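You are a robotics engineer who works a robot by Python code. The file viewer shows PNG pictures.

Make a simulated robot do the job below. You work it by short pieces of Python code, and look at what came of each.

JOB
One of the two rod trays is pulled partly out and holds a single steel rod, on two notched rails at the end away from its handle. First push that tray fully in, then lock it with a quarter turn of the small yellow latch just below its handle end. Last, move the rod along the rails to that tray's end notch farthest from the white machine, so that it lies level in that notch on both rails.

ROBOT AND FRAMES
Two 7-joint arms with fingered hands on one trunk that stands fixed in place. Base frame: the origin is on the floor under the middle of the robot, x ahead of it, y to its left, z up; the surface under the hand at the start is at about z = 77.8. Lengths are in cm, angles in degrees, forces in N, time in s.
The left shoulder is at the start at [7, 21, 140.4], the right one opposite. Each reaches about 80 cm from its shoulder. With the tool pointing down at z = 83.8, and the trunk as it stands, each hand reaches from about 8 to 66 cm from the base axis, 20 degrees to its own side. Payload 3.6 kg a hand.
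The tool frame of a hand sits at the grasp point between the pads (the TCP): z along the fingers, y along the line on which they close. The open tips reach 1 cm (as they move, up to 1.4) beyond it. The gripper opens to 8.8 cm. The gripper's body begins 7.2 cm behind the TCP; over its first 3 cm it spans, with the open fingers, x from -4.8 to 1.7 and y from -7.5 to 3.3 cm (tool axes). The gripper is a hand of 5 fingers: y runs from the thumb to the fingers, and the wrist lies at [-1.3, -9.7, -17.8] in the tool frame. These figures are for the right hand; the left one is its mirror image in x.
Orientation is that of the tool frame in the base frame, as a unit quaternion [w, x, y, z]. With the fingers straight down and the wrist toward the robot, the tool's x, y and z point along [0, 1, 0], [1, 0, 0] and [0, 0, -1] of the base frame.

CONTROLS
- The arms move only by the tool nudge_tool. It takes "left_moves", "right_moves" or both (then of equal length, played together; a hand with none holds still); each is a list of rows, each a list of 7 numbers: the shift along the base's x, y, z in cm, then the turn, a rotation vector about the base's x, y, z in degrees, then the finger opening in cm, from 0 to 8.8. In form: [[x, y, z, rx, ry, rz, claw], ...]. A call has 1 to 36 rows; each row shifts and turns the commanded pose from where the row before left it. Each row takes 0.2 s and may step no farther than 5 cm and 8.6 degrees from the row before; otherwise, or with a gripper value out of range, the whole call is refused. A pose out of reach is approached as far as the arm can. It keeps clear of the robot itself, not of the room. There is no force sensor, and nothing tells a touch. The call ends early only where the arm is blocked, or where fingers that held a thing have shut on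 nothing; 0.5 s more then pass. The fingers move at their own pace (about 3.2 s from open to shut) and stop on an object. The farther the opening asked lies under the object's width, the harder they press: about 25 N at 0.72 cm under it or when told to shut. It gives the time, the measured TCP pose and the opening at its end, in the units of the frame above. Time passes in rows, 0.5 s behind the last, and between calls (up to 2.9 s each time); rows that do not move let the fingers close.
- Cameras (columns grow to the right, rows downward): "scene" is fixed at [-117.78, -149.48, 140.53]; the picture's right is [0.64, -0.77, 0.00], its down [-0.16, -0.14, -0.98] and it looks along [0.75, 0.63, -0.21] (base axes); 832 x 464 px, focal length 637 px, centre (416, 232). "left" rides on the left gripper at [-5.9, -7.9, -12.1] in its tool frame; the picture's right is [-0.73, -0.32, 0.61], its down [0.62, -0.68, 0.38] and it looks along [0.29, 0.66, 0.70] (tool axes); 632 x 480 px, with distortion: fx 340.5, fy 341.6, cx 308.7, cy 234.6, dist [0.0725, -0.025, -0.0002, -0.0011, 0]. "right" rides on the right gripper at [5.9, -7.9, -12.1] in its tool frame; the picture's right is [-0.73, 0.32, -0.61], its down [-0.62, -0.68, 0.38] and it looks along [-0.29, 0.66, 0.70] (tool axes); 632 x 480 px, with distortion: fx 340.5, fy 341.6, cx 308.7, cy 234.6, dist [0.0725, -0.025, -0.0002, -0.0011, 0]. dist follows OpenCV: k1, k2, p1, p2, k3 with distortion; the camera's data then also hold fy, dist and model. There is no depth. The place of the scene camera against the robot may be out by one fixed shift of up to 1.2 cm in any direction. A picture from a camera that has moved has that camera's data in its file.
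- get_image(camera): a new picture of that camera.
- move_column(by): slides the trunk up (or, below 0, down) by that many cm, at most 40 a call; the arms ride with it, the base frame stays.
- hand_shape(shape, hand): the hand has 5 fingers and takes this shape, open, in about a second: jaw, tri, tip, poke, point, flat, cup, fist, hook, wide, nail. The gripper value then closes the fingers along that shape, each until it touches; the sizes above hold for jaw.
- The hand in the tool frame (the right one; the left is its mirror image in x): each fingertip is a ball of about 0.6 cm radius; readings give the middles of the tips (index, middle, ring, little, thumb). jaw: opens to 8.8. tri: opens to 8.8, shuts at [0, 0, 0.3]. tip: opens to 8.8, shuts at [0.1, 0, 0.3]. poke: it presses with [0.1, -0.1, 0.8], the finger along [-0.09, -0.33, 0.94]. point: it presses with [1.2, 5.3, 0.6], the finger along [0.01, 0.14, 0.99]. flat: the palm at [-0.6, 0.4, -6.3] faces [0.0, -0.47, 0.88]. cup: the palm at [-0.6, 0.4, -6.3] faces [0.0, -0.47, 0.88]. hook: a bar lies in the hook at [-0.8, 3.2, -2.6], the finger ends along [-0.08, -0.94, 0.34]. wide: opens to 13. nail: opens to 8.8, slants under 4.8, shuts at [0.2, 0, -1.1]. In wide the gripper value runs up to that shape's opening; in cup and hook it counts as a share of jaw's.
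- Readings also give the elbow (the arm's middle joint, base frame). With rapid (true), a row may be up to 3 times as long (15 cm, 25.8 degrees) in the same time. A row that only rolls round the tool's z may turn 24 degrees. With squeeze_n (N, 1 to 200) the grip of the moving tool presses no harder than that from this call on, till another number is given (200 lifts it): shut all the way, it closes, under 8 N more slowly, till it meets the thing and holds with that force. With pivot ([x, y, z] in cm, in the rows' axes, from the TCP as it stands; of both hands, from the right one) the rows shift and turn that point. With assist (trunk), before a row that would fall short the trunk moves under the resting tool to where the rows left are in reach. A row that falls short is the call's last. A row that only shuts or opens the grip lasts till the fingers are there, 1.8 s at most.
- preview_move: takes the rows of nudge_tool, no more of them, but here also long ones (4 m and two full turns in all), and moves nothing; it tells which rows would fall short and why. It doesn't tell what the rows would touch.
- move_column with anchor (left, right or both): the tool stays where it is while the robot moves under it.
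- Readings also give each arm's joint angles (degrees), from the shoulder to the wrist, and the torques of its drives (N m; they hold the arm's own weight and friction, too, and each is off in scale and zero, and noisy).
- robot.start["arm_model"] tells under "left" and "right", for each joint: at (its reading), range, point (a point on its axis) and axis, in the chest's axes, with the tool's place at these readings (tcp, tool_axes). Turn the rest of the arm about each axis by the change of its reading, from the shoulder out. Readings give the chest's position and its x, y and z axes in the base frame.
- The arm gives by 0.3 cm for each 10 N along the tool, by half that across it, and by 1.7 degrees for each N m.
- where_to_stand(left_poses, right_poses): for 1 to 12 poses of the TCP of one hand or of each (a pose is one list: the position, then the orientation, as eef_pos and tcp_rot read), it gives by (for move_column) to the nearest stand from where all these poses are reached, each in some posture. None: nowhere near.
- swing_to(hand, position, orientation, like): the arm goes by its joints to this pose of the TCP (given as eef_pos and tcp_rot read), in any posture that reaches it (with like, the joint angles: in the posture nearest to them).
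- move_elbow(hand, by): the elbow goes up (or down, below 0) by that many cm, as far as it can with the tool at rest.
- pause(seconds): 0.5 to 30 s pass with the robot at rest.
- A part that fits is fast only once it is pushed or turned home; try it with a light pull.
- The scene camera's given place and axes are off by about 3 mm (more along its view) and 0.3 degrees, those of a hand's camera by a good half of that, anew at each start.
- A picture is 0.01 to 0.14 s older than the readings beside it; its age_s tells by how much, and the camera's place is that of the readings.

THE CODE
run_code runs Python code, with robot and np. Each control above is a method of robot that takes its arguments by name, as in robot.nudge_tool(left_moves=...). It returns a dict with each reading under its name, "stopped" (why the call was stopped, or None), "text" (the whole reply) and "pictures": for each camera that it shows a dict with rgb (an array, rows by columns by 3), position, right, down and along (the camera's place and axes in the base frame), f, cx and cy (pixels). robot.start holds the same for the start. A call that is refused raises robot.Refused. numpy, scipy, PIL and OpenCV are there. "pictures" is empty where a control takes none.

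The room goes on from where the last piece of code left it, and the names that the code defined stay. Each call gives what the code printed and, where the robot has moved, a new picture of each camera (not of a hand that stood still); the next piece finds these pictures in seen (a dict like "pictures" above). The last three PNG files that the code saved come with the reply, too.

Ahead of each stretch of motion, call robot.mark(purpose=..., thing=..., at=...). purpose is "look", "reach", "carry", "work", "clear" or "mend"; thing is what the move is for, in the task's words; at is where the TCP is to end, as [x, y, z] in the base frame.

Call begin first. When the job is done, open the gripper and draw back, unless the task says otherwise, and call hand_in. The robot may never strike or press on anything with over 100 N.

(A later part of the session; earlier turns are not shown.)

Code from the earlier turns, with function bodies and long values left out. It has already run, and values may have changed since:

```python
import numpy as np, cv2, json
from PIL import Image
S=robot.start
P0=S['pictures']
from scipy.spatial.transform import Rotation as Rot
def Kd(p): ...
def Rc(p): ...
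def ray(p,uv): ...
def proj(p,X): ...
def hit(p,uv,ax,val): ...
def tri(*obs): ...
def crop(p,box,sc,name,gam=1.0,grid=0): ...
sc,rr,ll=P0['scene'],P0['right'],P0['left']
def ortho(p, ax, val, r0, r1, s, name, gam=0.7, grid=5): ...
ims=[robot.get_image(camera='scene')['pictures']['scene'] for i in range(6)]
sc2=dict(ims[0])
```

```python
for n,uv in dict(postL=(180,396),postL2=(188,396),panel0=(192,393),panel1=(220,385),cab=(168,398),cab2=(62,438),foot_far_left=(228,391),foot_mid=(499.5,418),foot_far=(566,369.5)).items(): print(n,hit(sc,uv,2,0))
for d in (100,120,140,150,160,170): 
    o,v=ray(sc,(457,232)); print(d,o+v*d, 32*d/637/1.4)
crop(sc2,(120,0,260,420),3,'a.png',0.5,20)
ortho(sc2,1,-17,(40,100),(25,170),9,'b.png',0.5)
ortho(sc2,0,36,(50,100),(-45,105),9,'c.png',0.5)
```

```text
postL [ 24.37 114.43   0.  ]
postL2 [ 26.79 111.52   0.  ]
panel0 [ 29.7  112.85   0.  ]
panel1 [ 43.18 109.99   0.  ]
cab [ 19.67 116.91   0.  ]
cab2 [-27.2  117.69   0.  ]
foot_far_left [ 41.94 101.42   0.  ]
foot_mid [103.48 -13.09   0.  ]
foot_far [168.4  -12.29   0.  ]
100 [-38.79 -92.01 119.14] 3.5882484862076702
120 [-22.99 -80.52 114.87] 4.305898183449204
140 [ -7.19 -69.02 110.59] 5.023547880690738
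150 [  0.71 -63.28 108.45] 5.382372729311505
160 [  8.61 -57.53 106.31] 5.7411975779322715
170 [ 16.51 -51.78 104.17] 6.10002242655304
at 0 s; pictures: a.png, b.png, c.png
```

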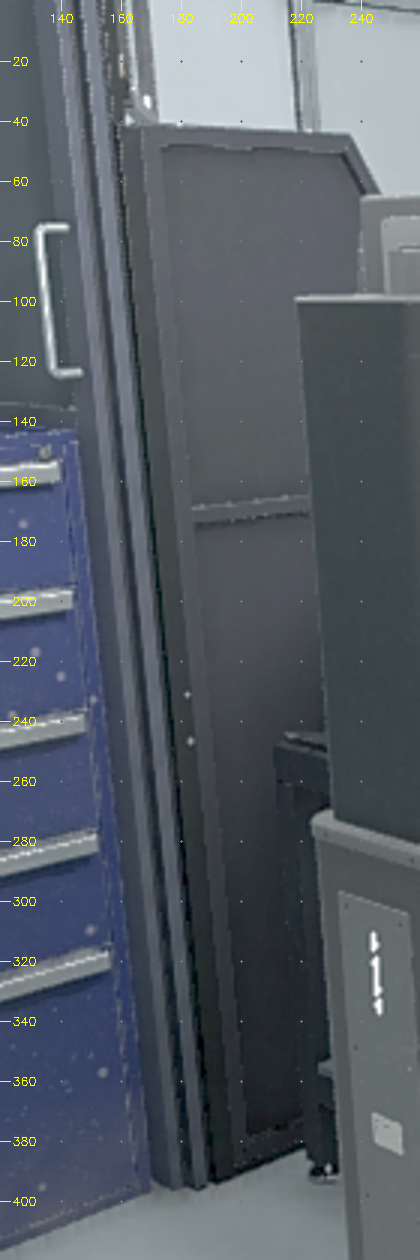

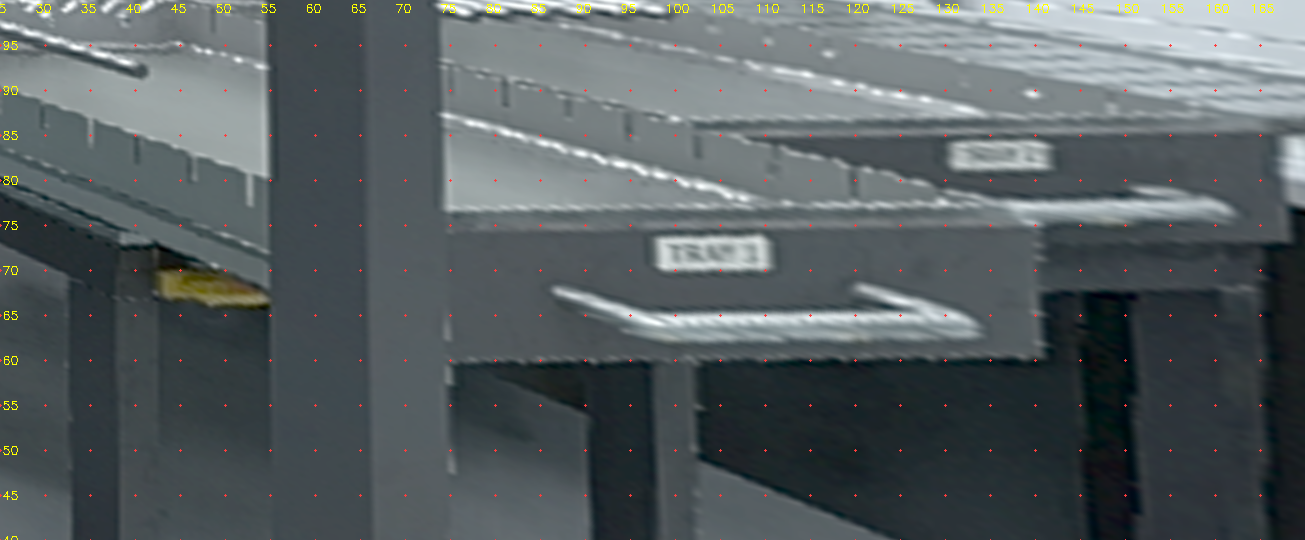

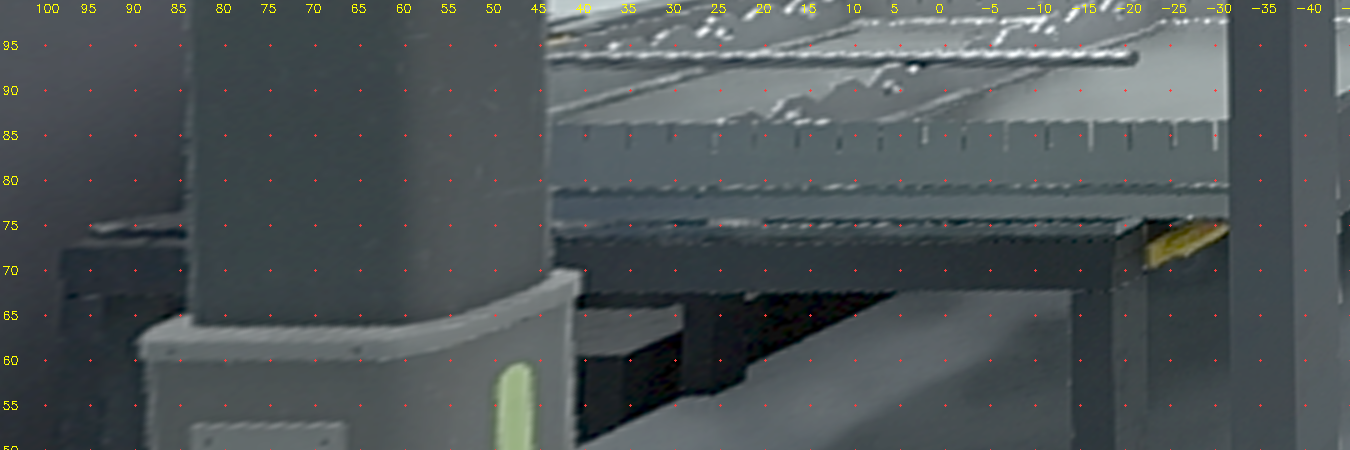

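```python
from scipy.optimize import least_squares
from scipy.spatial.transform import Slerp
AM=S['arm_model']
def fk(h,q):
    m=AM[h];R=np.eye(3);t=np.zeros(3);pts=[]
    for i in range(7):
        p=np.array(m['point'][i]);a=np.array(m['axis'][i]);a=a/np.linalg.norm(a)
        pts.append(R@p+t)
        Ri=Rot.from_rotvec(a*np.radians(q[i]-m['at'][i])).as_matrix()
        t=t+R@(p-Ri@p);R=R@Ri
    return R@np.array(m['tcp'])+t,R@np.array(m['tool_axes']).T,np.array(pts)
def ik(h,p,R,cz,q0):
    c=np.array([0.43,0,cz-0.4]);rg=np.array(AM[h]['range']);q0=np.clip(q0,rg[:,0]+2.1,rg[:,1]-2.1)
    def f(q):
        a,b,_=fk(h,q);return np.r_[a+c-p,Rot.from_matrix(b@R.T).as_rotvec()*30,(q-q0)*0.002]
    s=least_squares(f,q0,bounds=(rg[:,0]+2,rg[:,1]-2));pts=fk(h,s.x)[2]+c
    return s.x,np.linalg.norm(s.fun[:6]),pts[3],pts[5]
def q2R(q): return Rot.from_quat([q[1],q[2],q[3],q[0]]).as_matrix()
def R2q(R): x=Rot.from_matrix(R).as_quat(); return [x[3],x[0],x[1],x[2]]
def rv(v): return Rot.from_rotvec(np.radians(v)).as_matrix()
PN=np.array([0,-0.47,0.88]);PN/=np.linalg.norm(PN);PL=np.array([0,PN[2],-PN[1]]);PALM=np.array([-0.6,0.4,-6.3])
def Rpalm(dip):
    L=np.array([np.cos(np.radians(dip)),0,-np.sin(np.radians(dip))]);N=np.array([0,1.,0]);X=np.cross(L,N)
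    return np.c_[X,L,N]@np.c_[[1,0,0],PL,PN].T
qr=np.array(S['right_joint angles']);ql=np.array(S['left_joint angles'])
for cz in (118,115):
  for dip in (25,40,55):
    R=Rpalm(dip);q=qr
    for y in (-47,-24):
        p=np.array([58,y,78.7])-R@PALM
        q,e,el,w=ik('right',p,R,cz,q);print(cz,dip,y,p,q,round(e,2),el,w)
Rl0=np.c_[[1,0,0],[0,0,-1],[0,1,0]].astype(float)
for a in (0,45,90):
    R=rv([0,-a,0])@Rl0;p=np.array([42,-20,70])+rv([0,-a,0])@[4,0,0]
    q,e,el,w=ik('right',p,R,117,q);print('latch',a,q,round(e,2),el,w)
Rd=np.c_[[0,1,0],[1,0,0],[0,0,-1]].astype(float)
for t in (0,15,30):
    q=ql
    for x in (59.6,40):
        q,e,el,w=ik('left',np.array([x,57,86]),rv([0,-t,0])@Rd,117,q);print('rod',t,x,q,round(e,2),el,w)
for z in (78,78.5,79,79.5): print(z,hit(rr,(251,358),2,z),hit(rr,(283,295),2,z),hit(rr,(311,238),2,z),hit(rr,(308,53),2,z),hit(rr,(338,18),2,z))
```

```text
118 25 -47 [ 60.62 -41.25  78.14] [ 33.29  26.69  25.38  28.78  80.92 -60.21   0.61] 0.01 [ 24.07 -35.87  96.69] [ 44.75 -52.37  84.16]
118 25 -24 [ 60.62 -18.25  78.14] [ 13.81  -2.37  19.52  74.63  55.14 -48.03  28.52] 0.0 [ 17.15 -20.69  88.52] [ 44.75 -29.38  84.15]
118 40 -47 [ 60.39 -41.25  77.48] [ 33.19  29.3   14.93  34.45  71.84 -61.2   22.67] 0.0 [ 23.93 -36.64  97.14] [ 46.61 -52.37  87.4 ]
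118 40 -24 [ 60.39 -18.25  77.48] [ 15.12   4.73   9.58  76.84  43.46 -54.58  54.96] 0.0 [ 17.89 -24.    88.94] [ 46.61 -29.38  87.39]
118 55 -47 [ 59.99 -41.25  76.9 ] [ 40.2   31.12   7.53  28.82  61.69 -66.79  36.19] 0.01 [ 26.16 -37.16  99.64] [ 49.25 -52.37  90.05]
118 55 -24 [ 59.99 -18.25  76.9 ] [ 19.82  10.51   1.7   74.65  39.73 -65.29  72.16] 0.0 [ 20.11 -26.66  90.3 ] [ 49.25 -29.38  90.05]
115 25 -47 [ 60.62 -41.25  78.14] [ 27.54  26.88  22.31  43.26  81.12 -60.26  12.08] 0.0 [ 21.95 -35.83  92.11] [ 44.75 -52.37  84.16]
115 25 -24 [ 60.62 -18.25  78.14] [ 12.45   0.05  15.5   81.26  52.55 -48.91  37.69] 0.0 [ 16.51 -21.79  85.32] [ 44.75 -29.38  84.15]
115 40 -47 [ 60.39 -41.25  77.48] [ 29.11  30.73  13.17  45.76  71.95 -63.08  31.78] 0.0 [ 22.28 -37.23  93.32] [ 46.61 -52.38  87.4 ]
115 40 -24 [ 60.39 -18.25  77.48] [ 14.7    7.58   6.4   82.73  42.83 -57.04  62.16] 0.0 [ 17.66 -25.36  86.03] [ 46.61 -29.38  87.39]
115 55 -47 [ 59.99 -41.25  76.9 ] [ 35.75  32.76   6.45  41.12  62.64 -70.65  44.6 ] 0.0 [ 24.45 -37.86  95.58] [ 49.25 -52.38  90.05]
115 55 -24 [ 59.99 -18.25  76.9 ] [ 20.04  13.3   -0.9   80.09  40.83 -68.39  77.71] 0.0 [ 20.12 -28.    87.62] [ 49.25 -29.38  90.05]
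latch 0 [ 18.29  30.17 -20.72  56.85  90.87 -79.    73.14] 0.0 [ 18.22 -35.51  91.86] [ 44.74 -37.79  79.69]
latch 45 [ -0.37  26.08  -2.87  74.49  96.35 -62.45  33.71] 0.0 [  9.88 -34.34  89.02] [ 37.09 -37.79  78.79]
latch 90 [ -3.14  12.99  13.89  65.95 111.65 -73.86 -24.19] 0.0 [  8.35 -28.56  86.81] [ 32.31 -37.79  72.75]
rod 0 59.6 [ 61.42  57.9  -62.25  40.41  94.59 -46.78 -27.82] 0.01 [ 23.98  45.7  109.  ] [ 49.9   58.24 103.79]
rod 0 40 [ 51.76  99.28 -82.43  92.21 107.56 -23.52 -17.75] 0.0 [  5.67  51.82 118.21] [ 30.3   58.25 103.78]
rod 15 59.6 [ 45.31  64.96 -50.89  54.3  102.68 -29.41 -32.22] 0.01 [ 19.09  47.91 107.38] [ 45.63  58.24 100.67]
rod 15 40 [  80.94  103.93 -113.45   95.13  138.5    -9.4   -54.44] 0.01 [  2.17  51.5  116.21] [ 26.03  58.24 100.67]
rod 30 59.6 [ 65.15  70.91 -97.64  58.57  36.85  15.01  56.6 ] 0.0 [ 18.51  49.13 110.93] [42.31 58.26 96.56]
rod 30 40 [  74.03  103.16 -117.87   94.01   64.68   22.19   20.54] 0.0 [  2.41  51.54 116.53] [22.71 58.26 96.55]
78 [ 54.46 -42.64  78.  ] [ 64.25 -42.96  78.  ] [ 76.23 -43.21  78.  ] [119.57 -23.27  78.  ] [146.25 -22.85  78.  ]
78.5 [ 54.27 -42.43  78.5 ] [ 63.93 -42.75  78.5 ] [ 75.76 -42.99  78.5 ] [118.55 -23.31  78.5 ] [144.89 -22.89  78.5 ]
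79 [ 54.08 -42.23  79.  ] [ 63.62 -42.54  79.  ] [ 75.29 -42.78  79.  ] [117.53 -23.35  79.  ] [143.53 -22.93  79.  ]
79.5 [ 53.89 -42.02  79.5 ] [ 63.3  -42.33  79.5 ] [ 74.82 -42.56  79.5 ] [116.51 -23.38  79.5 ] [142.18 -22.98  79.5 ]
at 0 s; pictures: none, as the robot has not moved
```

```python
last=S
cmd={h:[np.array(S[h+'_eef_pos'],float),q2R(S[h+'_tcp_rot']),8.8] for h in ('left','right')}
def show(r,hs=('right',)):
    global last; last=r
    print('t',r['time'],'stopped',r['stopped'],'chest',r['chest position'])
    for h in hs:
        R=q2R(r[h+'_tcp_rot'])
        print(h,'pos',r[h+'_eef_pos'],'err',np.array(r[h+'_eef_pos'])-cmd[h][0],'roterr',np.degrees(Rot.from_matrix(R@cmd[h][1].T).as_rotvec()),'w',r[h+'_width'])
        print('  q',r[h+'_joint angles'],'elbow',r[h+'_elbow']);print('  tau',r[h+'_joint torques']);print('  tips',r[h+'_fingertips'])
def rows_from(h,poses):
    p,R,w=cmd[h];rows=[]
    for p2,R2,w2 in poses:
        rows.append([*map(float,p2-p),*map(float,np.degrees(Rot.from_matrix(R2@R.T).as_rotvec())),float(w2)]);p,R=p2,R2
    return rows
def seg(a,b,n,via=None,ease=True):
    p0,R0,w0=a;p1,R1,w1=b;p1=np.array(p1,float);r=Rot.from_matrix(R1@R0.T).as_rotvec();out=[]
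    v=np.ones(n)
    if ease:
        k=np.arange(n)+.5;m=max(1,min(3,n/3));v=np.minimum(1,np.minimum(k,n-k)/m)
    for s in np.cumsum(v)/v.sum():
        if via is None: p=p0+(p1-p0)*s
        else:
            P=[p0]+[np.array(x,float) for x in via]+[p1]
            while len(P)>1: P=[P[i]*(1-s)+P[i+1]*s for i in range(len(P)-1)]
            p=P[0]
        out.append([p,Rot.from_rotvec(r*s).as_matrix()@R0,w1])
    return out
def go(h,poses,**k):
    r=robot.nudge_tool(**{h+'_moves':rows_from(h,poses)},**k);cmd[h]=list(poses[-1]);show(r,(h,))
    if r['stopped'] or 'short' in r['text']: print(r['text'])
    return r
def prev(h,poses): print(robot.preview_move(**{h+'_moves':rows_from(h,poses)})['text'])
Rp=Rpalm(32)
pre=np.array([57.5,-48,78.5])-Rp@PALM
ps=seg(cmd['right'],[pre+[0,0,23.5],Rp,8.8],14)
print(np.array(rows_from('right',ps)));prev('right',ps)
```

```text
[[ 0.2  -0.16 -0.06  1.18  0.04 -0.68  8.8 ]
 [ 0.59 -0.47 -0.18  3.54  0.13 -2.05  8.8 ]
 [ 0.99 -0.78 -0.31  5.9   0.22 -3.42  8.8 ]
 [ 1.18 -0.93 -0.37  7.08  0.27 -4.11  8.8 ]
 [ 1.18 -0.93 -0.37  7.08  0.27 -4.11  8.8 ]
 [ 1.18 -0.93 -0.37  7.08  0.27 -4.11  8.8 ]
 [ 1.18 -0.93 -0.37  7.08  0.27 -4.11  8.8 ]
 [ 1.18 -0.93 -0.37  7.08  0.27 -4.11  8.8 ]
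 [ 1.18 -0.93 -0.37  7.08  0.27 -4.11  8.8 ]
 [ 1.18 -0.93 -0.37  7.08  0.27 -4.11  8.8 ]
 [ 1.18 -0.93 -0.37  7.08  0.27 -4.11  8.8 ]
 [ 0.99 -0.78 -0.31  5.9   0.22 -3.42  8.8 ]
 [ 0.59 -0.47 -0.18  3.54  0.13 -2.05  8.8 ]
 [ 0.2  -0.16 -0.06  1.18  0.04 -0.68  8.8 ]]
every row is in reach
right fingertips at the last pose, as now bent (base frame): [[63.9, -44.4, 99.4], [63.3, -44.3, 98.1], [62.4, -44.6, 97.0], [60.9, -45.9, 96.4], [56.2, -39.8, 103.6]]
at 0 s; pictures: scene
```

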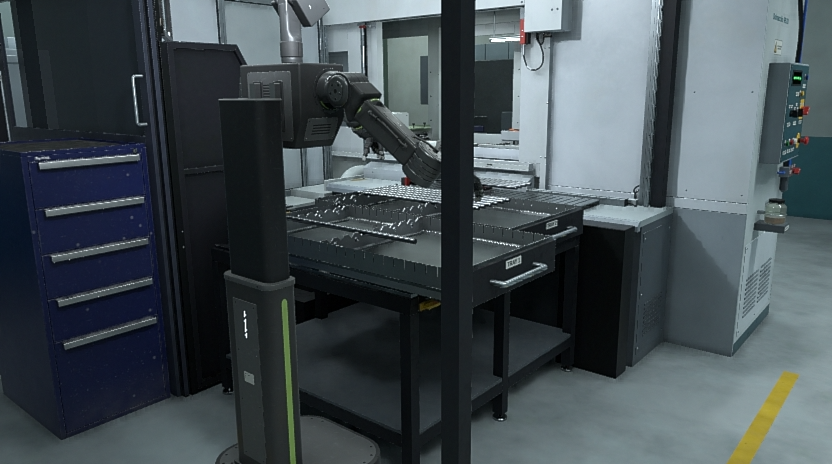

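```python
robot.mark(purpose='reach',thing='handle of the pulled-out rod tray',at=[float(x) for x in pre])
r=robot.hand_shape(shape='flat',hand='right');show(r)
r=go('right',ps)
```

```text
t 0.9 stopped None chest [0.43, -0.01, 140.52]
right pos [47.0, -31.99, 105.21] err [-0.01 -0.01  0.03] roterr [0. 0. 0.] w 0.01
  q [1.4, 52.6, -12.9, 115.9, 33.4, -64.8, 31.3] elbow [10.26, -44.8, 121.07]
  tau [7.8, 8.89, 3.99, 3.06, -0.34, 0.49, -0.1]
  tips [[0.92, 7.76, -1.69], [-0.91, 8.72, -1.4], [-2.69, 8.02, -1.72], [-4.56, 6.01, -2.61], [4.21, 4.3, -3.76]]
t 5.4 stopped None chest [0.46, -0.04, 140.58]
right pos [59.86, -42.2, 101.34] err [-0.18  0.05  0.22] roterr [-0.09  0.02 -0.1 ] w 0.01
  q [28.1, 33.0, 7.5, 38.2, 90.4, -56.4, 15.6] elbow [21.96, -38.06, 119.37]
  tau [11.67, 9.43, 1.41, 4.2, 0.43, -0.01, -0.17]
  tips [[0.92, 7.76, -1.69], [-0.96, 8.86, -1.59], [-2.79, 8.13, -1.98], [-4.68, 6.08, -2.72], [3.41, 4.7, -3.9]]
at 5 s; pictures: scene, right
```

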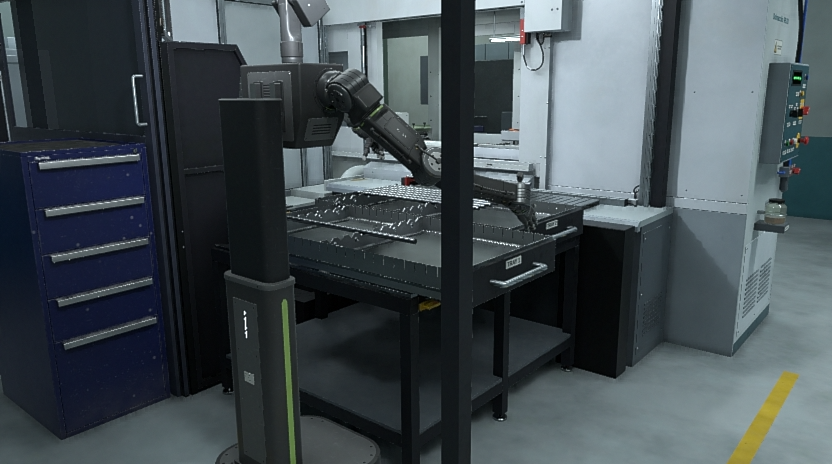

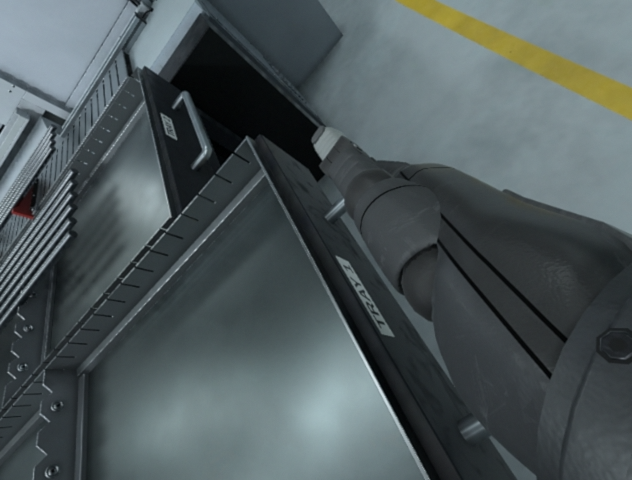

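```python
r1=seen['right']
print('corner1',tri((rr,(345.5,117)),(r1,(248,137.5))))
print('corner2',tri((rr,(269,26.5)),(r1,(173,217))))
print('handle2 near',tri((rr,(308,53)),(r1,(208,153))))
print('handle2 far',tri((rr,(339,18)),(r1,(185,94.5))))
crop(r1,(120,60,360,260),5,'a.png',0.7,20)
crop(seen['scene'],(440,140,600,310),6,'b.png',0.6,20)
ortho(r1,2,85.5,(35,125),(-55,40),10,'c.png')
```

```text
corner1 (array([ 99.88, -36.39,  84.43]), array([0.15, 0.15]))
corner2 (array([101.5, -16.3,  84.6]), array([0.23, 0.23]))
handle2 near (array([118.9 , -23.32,  77.97]), array([0.32, 0.32]))
handle2 far (array([148.22, -23.  ,  77.34]), array([0.13, 0.13]))
at 5 s; pictures: a.png, b.png, c.png
```

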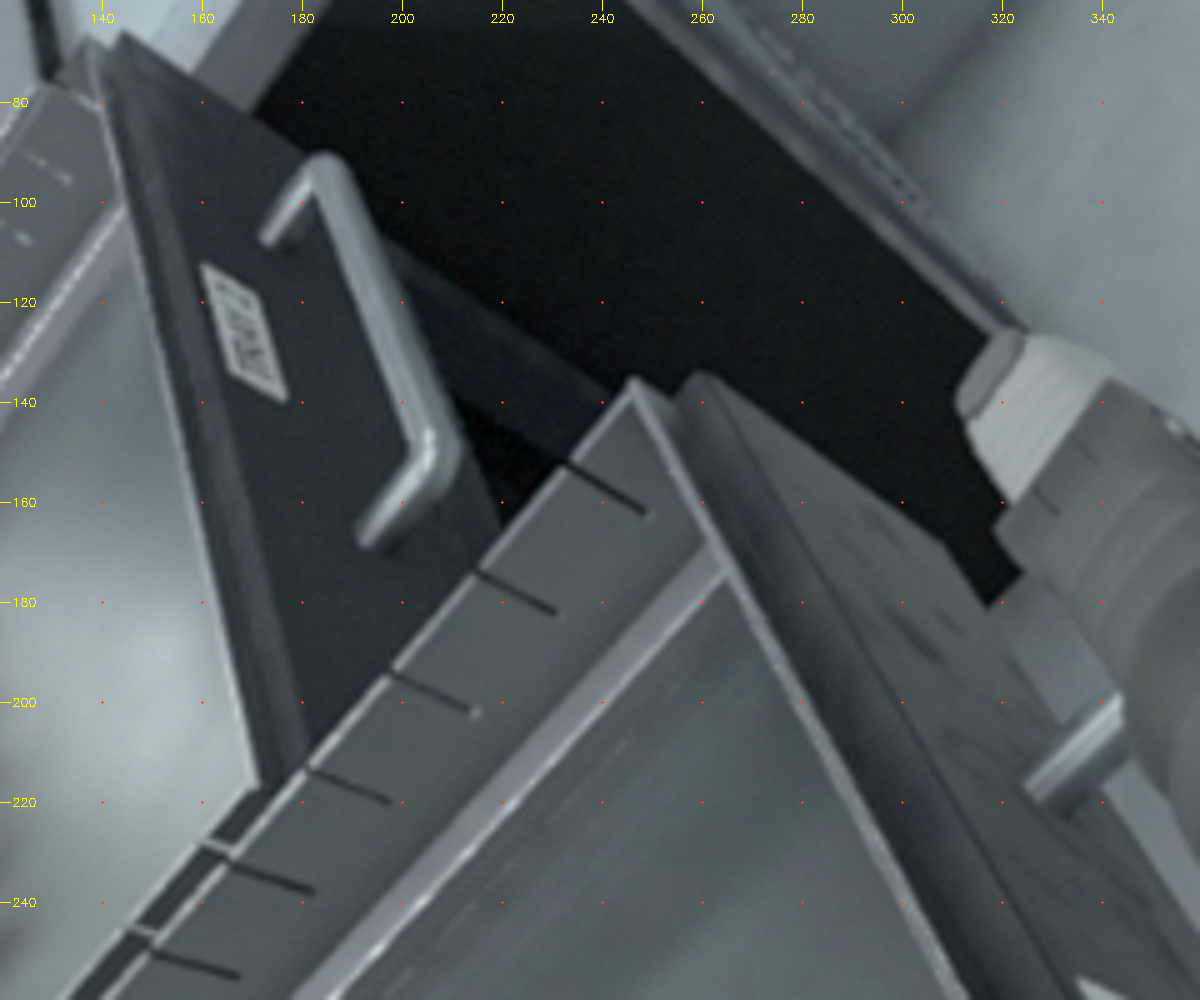

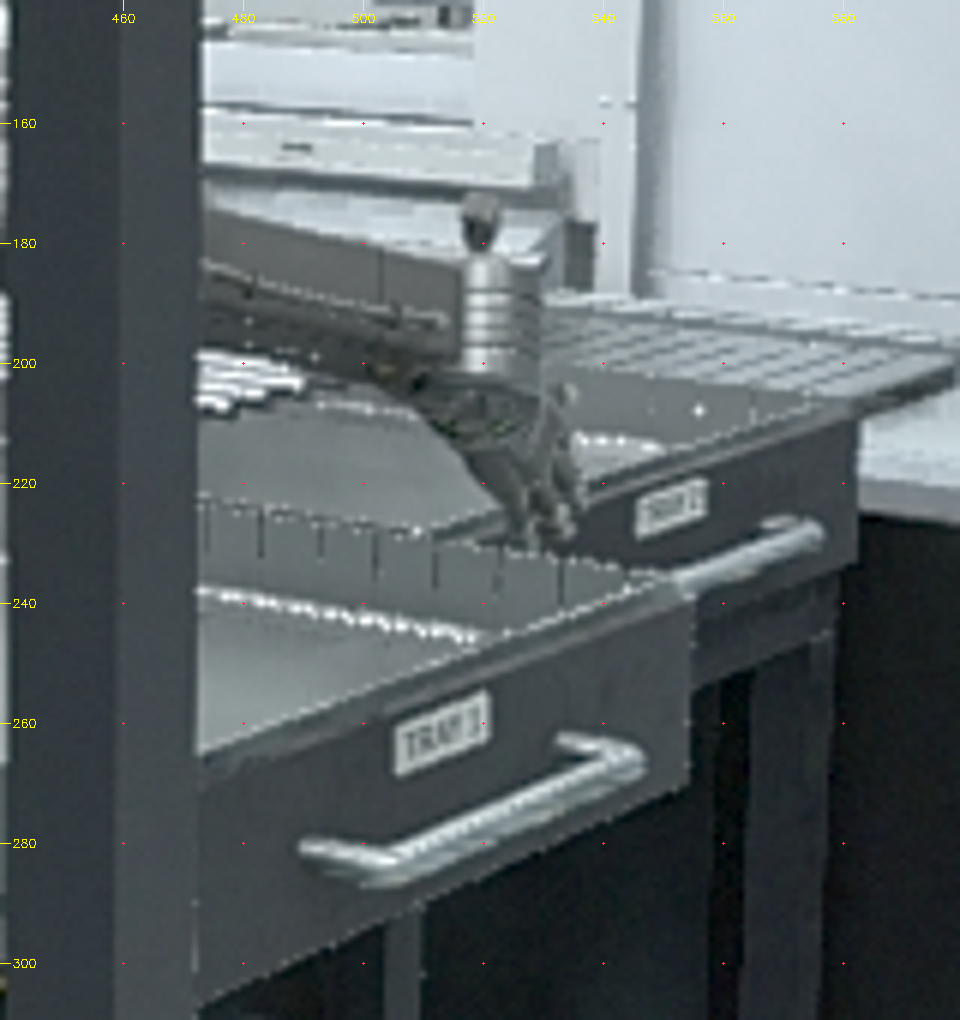

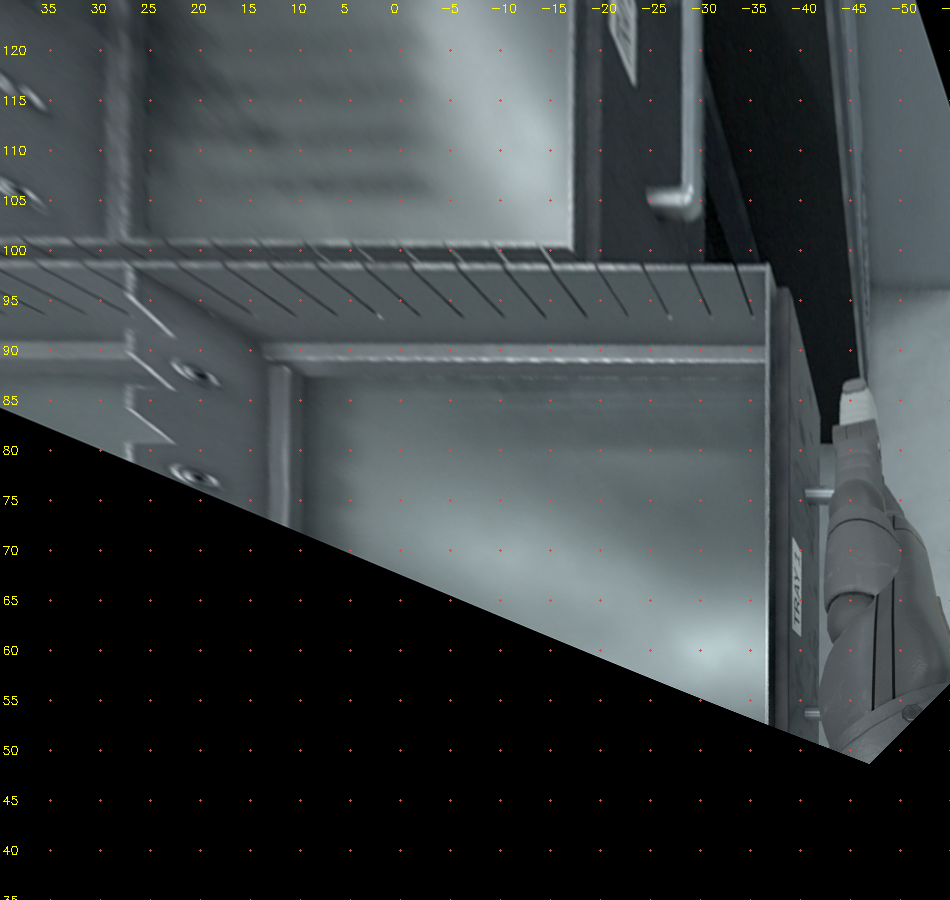

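```python
r=robot.move_column(by=-24)
for h in cmd: cmd[h][0]=cmd[h][0]+[0,0,-24]
show(r,('right','left'))
```

```text
t 9.0 stopped None chest [0.28, -0.09, 116.4]
right pos [59.9, -42.27, 77.43] err [-0.14 -0.02  0.31] roterr [-0.09  0.02 -0.1 ] w 0.01
  q [28.0, 33.0, 7.5, 38.5, 90.3, -56.4, 15.8] elbow [21.42, -38.14, 95.43]
  tau [12.31, 8.49, 1.58, 3.85, 0.43, 0.03, -0.24]
  tips [[0.92, 7.76, -1.69], [-0.96, 8.86, -1.59], [-2.79, 8.13, -1.98], [-4.68, 6.08, -2.72], [3.41, 4.7, -3.9]]
left pos [56.15, 17.03, 91.43] err [-0.14  0.04  0.17] roterr [ 0.16  0.   -0.  ] w 8.76
  q [82.8, 48.2, -93.9, 107.7, 47.8, -66.5, 69.7] elbow [29.24, 41.85, 113.33]
  tau [12.62, 0.51, 5.63, 0.85, -0.52, 0.09, -0.03]
  tips [[-0.45, 4.87, 0.16], [0.87, 4.96, 0.3], [2.32, 5.01, -0.05], [3.6, 4.79, -1.67], [0.07, -4.95, 0.15]]
at 9 s; pictures: scene, right, left
```

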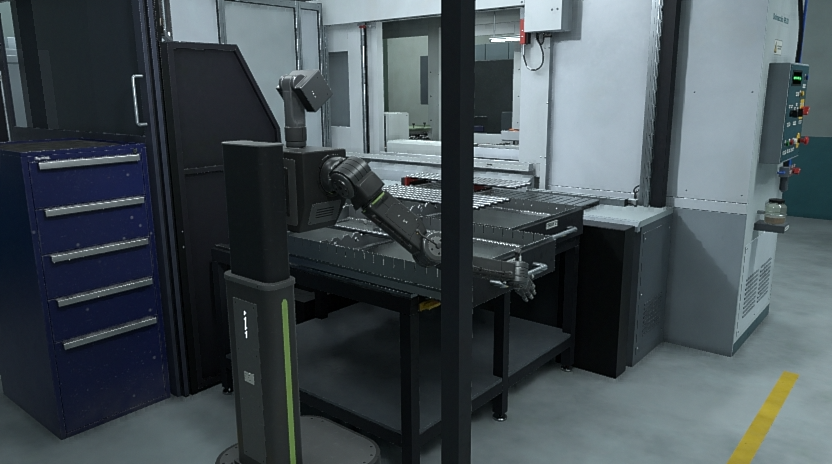

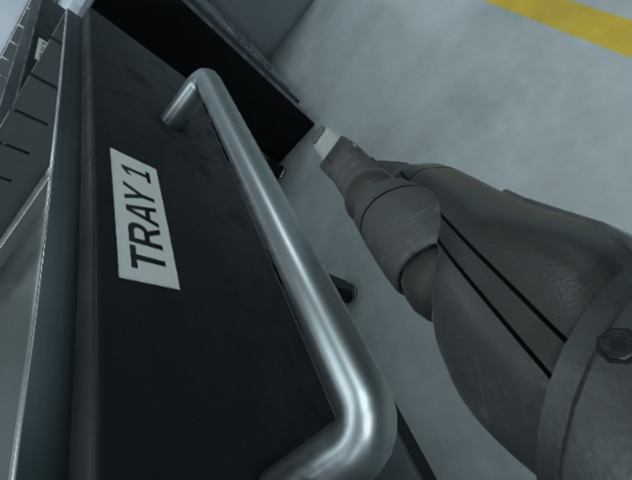

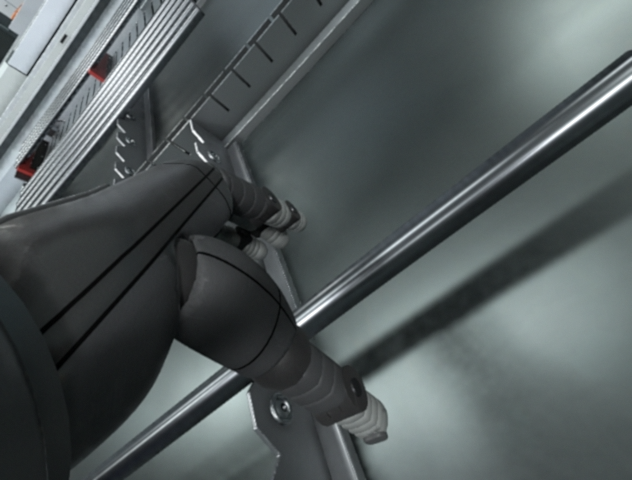

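```python
r2,l2=seen['right'],seen['left']
print('handle near',tri((rr,(251,358)),(r2,(366,436))))
robot.mark(purpose='work',thing='push the rod tray fully in',at=[float(x) for x in cmd['right'][0]+[0,23.5,0]])
ps=seg(cmd['right'],[cmd['right'][0]+[0,20.5,0],Rp,8.8],20)
r=go('right',ps)
l3=robot.get_image(camera='left')['pictures']['left']
a=ortho(l2,2,84.6,(90,110),(-20,55),16,'a.png');b=ortho(l3,2,84.6,(90,110),(-20,55),16,'a.png');Image.fromarray(np.vstack([a,b])).save('a.png')
```

```text
handle near (array([ 54.3 , -42.75,  77.79]), array([0.24, 0.24]))
t 13.5 stopped None chest [0.43, -0.24, 116.4]
right pos [59.82, -22.17, 77.29] err [-0.22 -0.42  0.17] roterr [ 0.12 -0.03 -0.16] w 0.01
  q [11.3, 21.0, -4.3, 78.1, 64.0, -38.5, 54.3] elbow [15.42, -31.93, 89.06]
  tau [11.95, -1.46, -2.22, 7.76, 1.08, -0.45, -0.34]
  tips [[1.04, 8.1, -2.1], [-0.96, 8.86, -1.59], [-2.79, 8.13, -1.98], [-4.62, 6.27, -3.02], [3.51, 4.69, -3.95]]
at 14 s; pictures: scene, right, a.png
```

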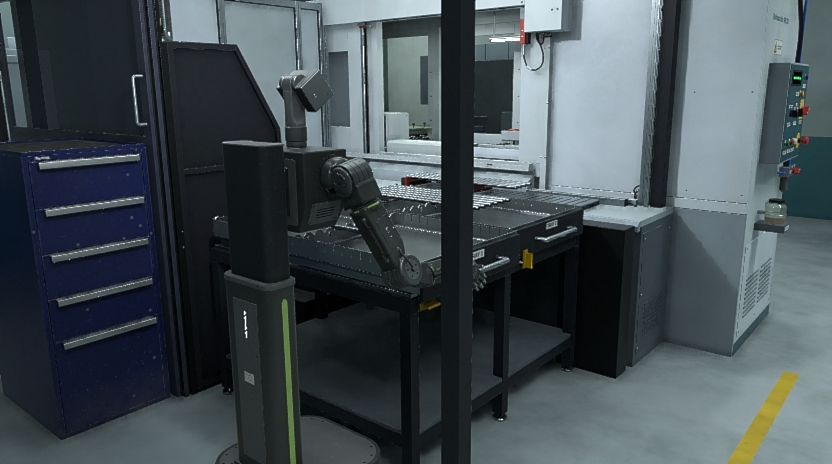

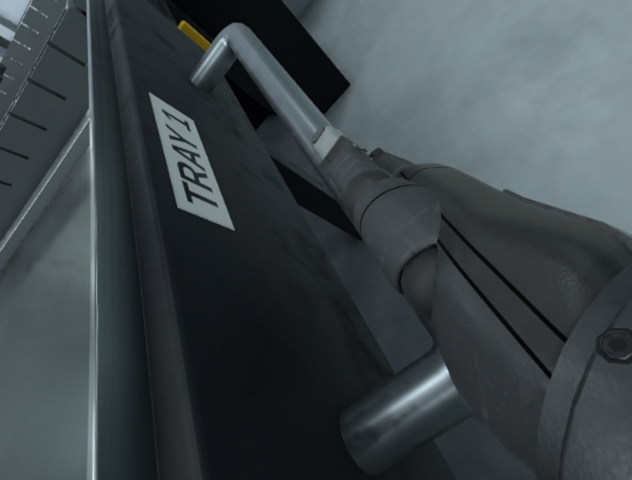

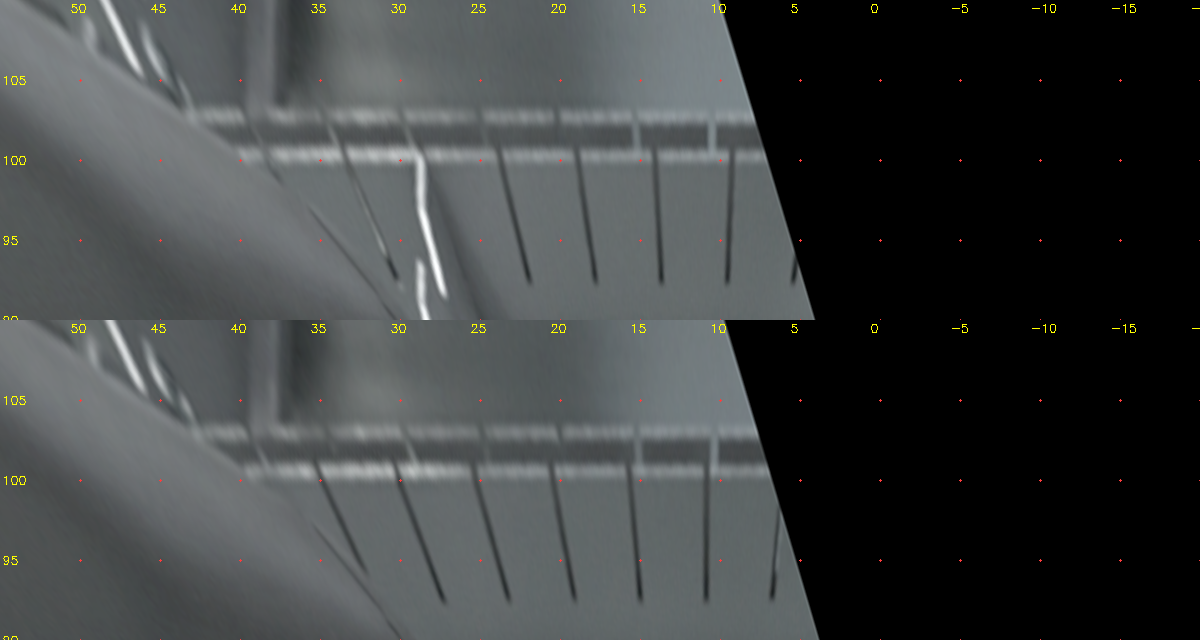

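```python
ps=seg(cmd['right'],[cmd['right'][0]+[0,4.7,0],Rp,8.8],9)
r=go('right',ps)
l4=robot.get_image(camera='left')['pictures']['left']
a=ortho(l3,2,84.8,(90,110),(0,55),24,'a.png');b=ortho(l4,2,84.8,(90,110),(0,55),24,'a.png');Image.fromarray(np.vstack([a,b])).save('a.png')
def avg(cam,n=6):
    ims=[robot.get_image(camera=cam)['pictures'][cam] for i in range(n)]
    p=dict(ims[0]); p['rgb']=np.mean([i['rgb'] for i in ims],0).astype(np.uint8); return p
s4=avg('scene')
crop(s4,(390,210,600,330),7,'b.png',0.55,20)
Image.fromarray(l4['rgb']).save('c.png')
```

```text
t 16.0 stopped None chest [0.27, -0.41, 116.42]
right pos [59.81, -17.83, 77.42] err [-0.23 -0.78  0.3 ] roterr [-0.01 -0.11 -0.12] w 0.01
  q [10.9, 16.8, -6.4, 80.9, 55.3, -37.5, 60.4] elbow [15.28, -29.49, 88.23]
  tau [13.04, -4.83, -5.56, 7.86, 1.61, -0.63, -0.3]
  tips [[0.91, 8.12, -2.18], [-0.96, 8.86, -1.59], [-2.79, 8.13, -1.98], [-4.6, 6.5, -3.2], [3.51, 4.69, -3.95]]
at 16 s; pictures: scene, right, a.png, b.png, c.png
```

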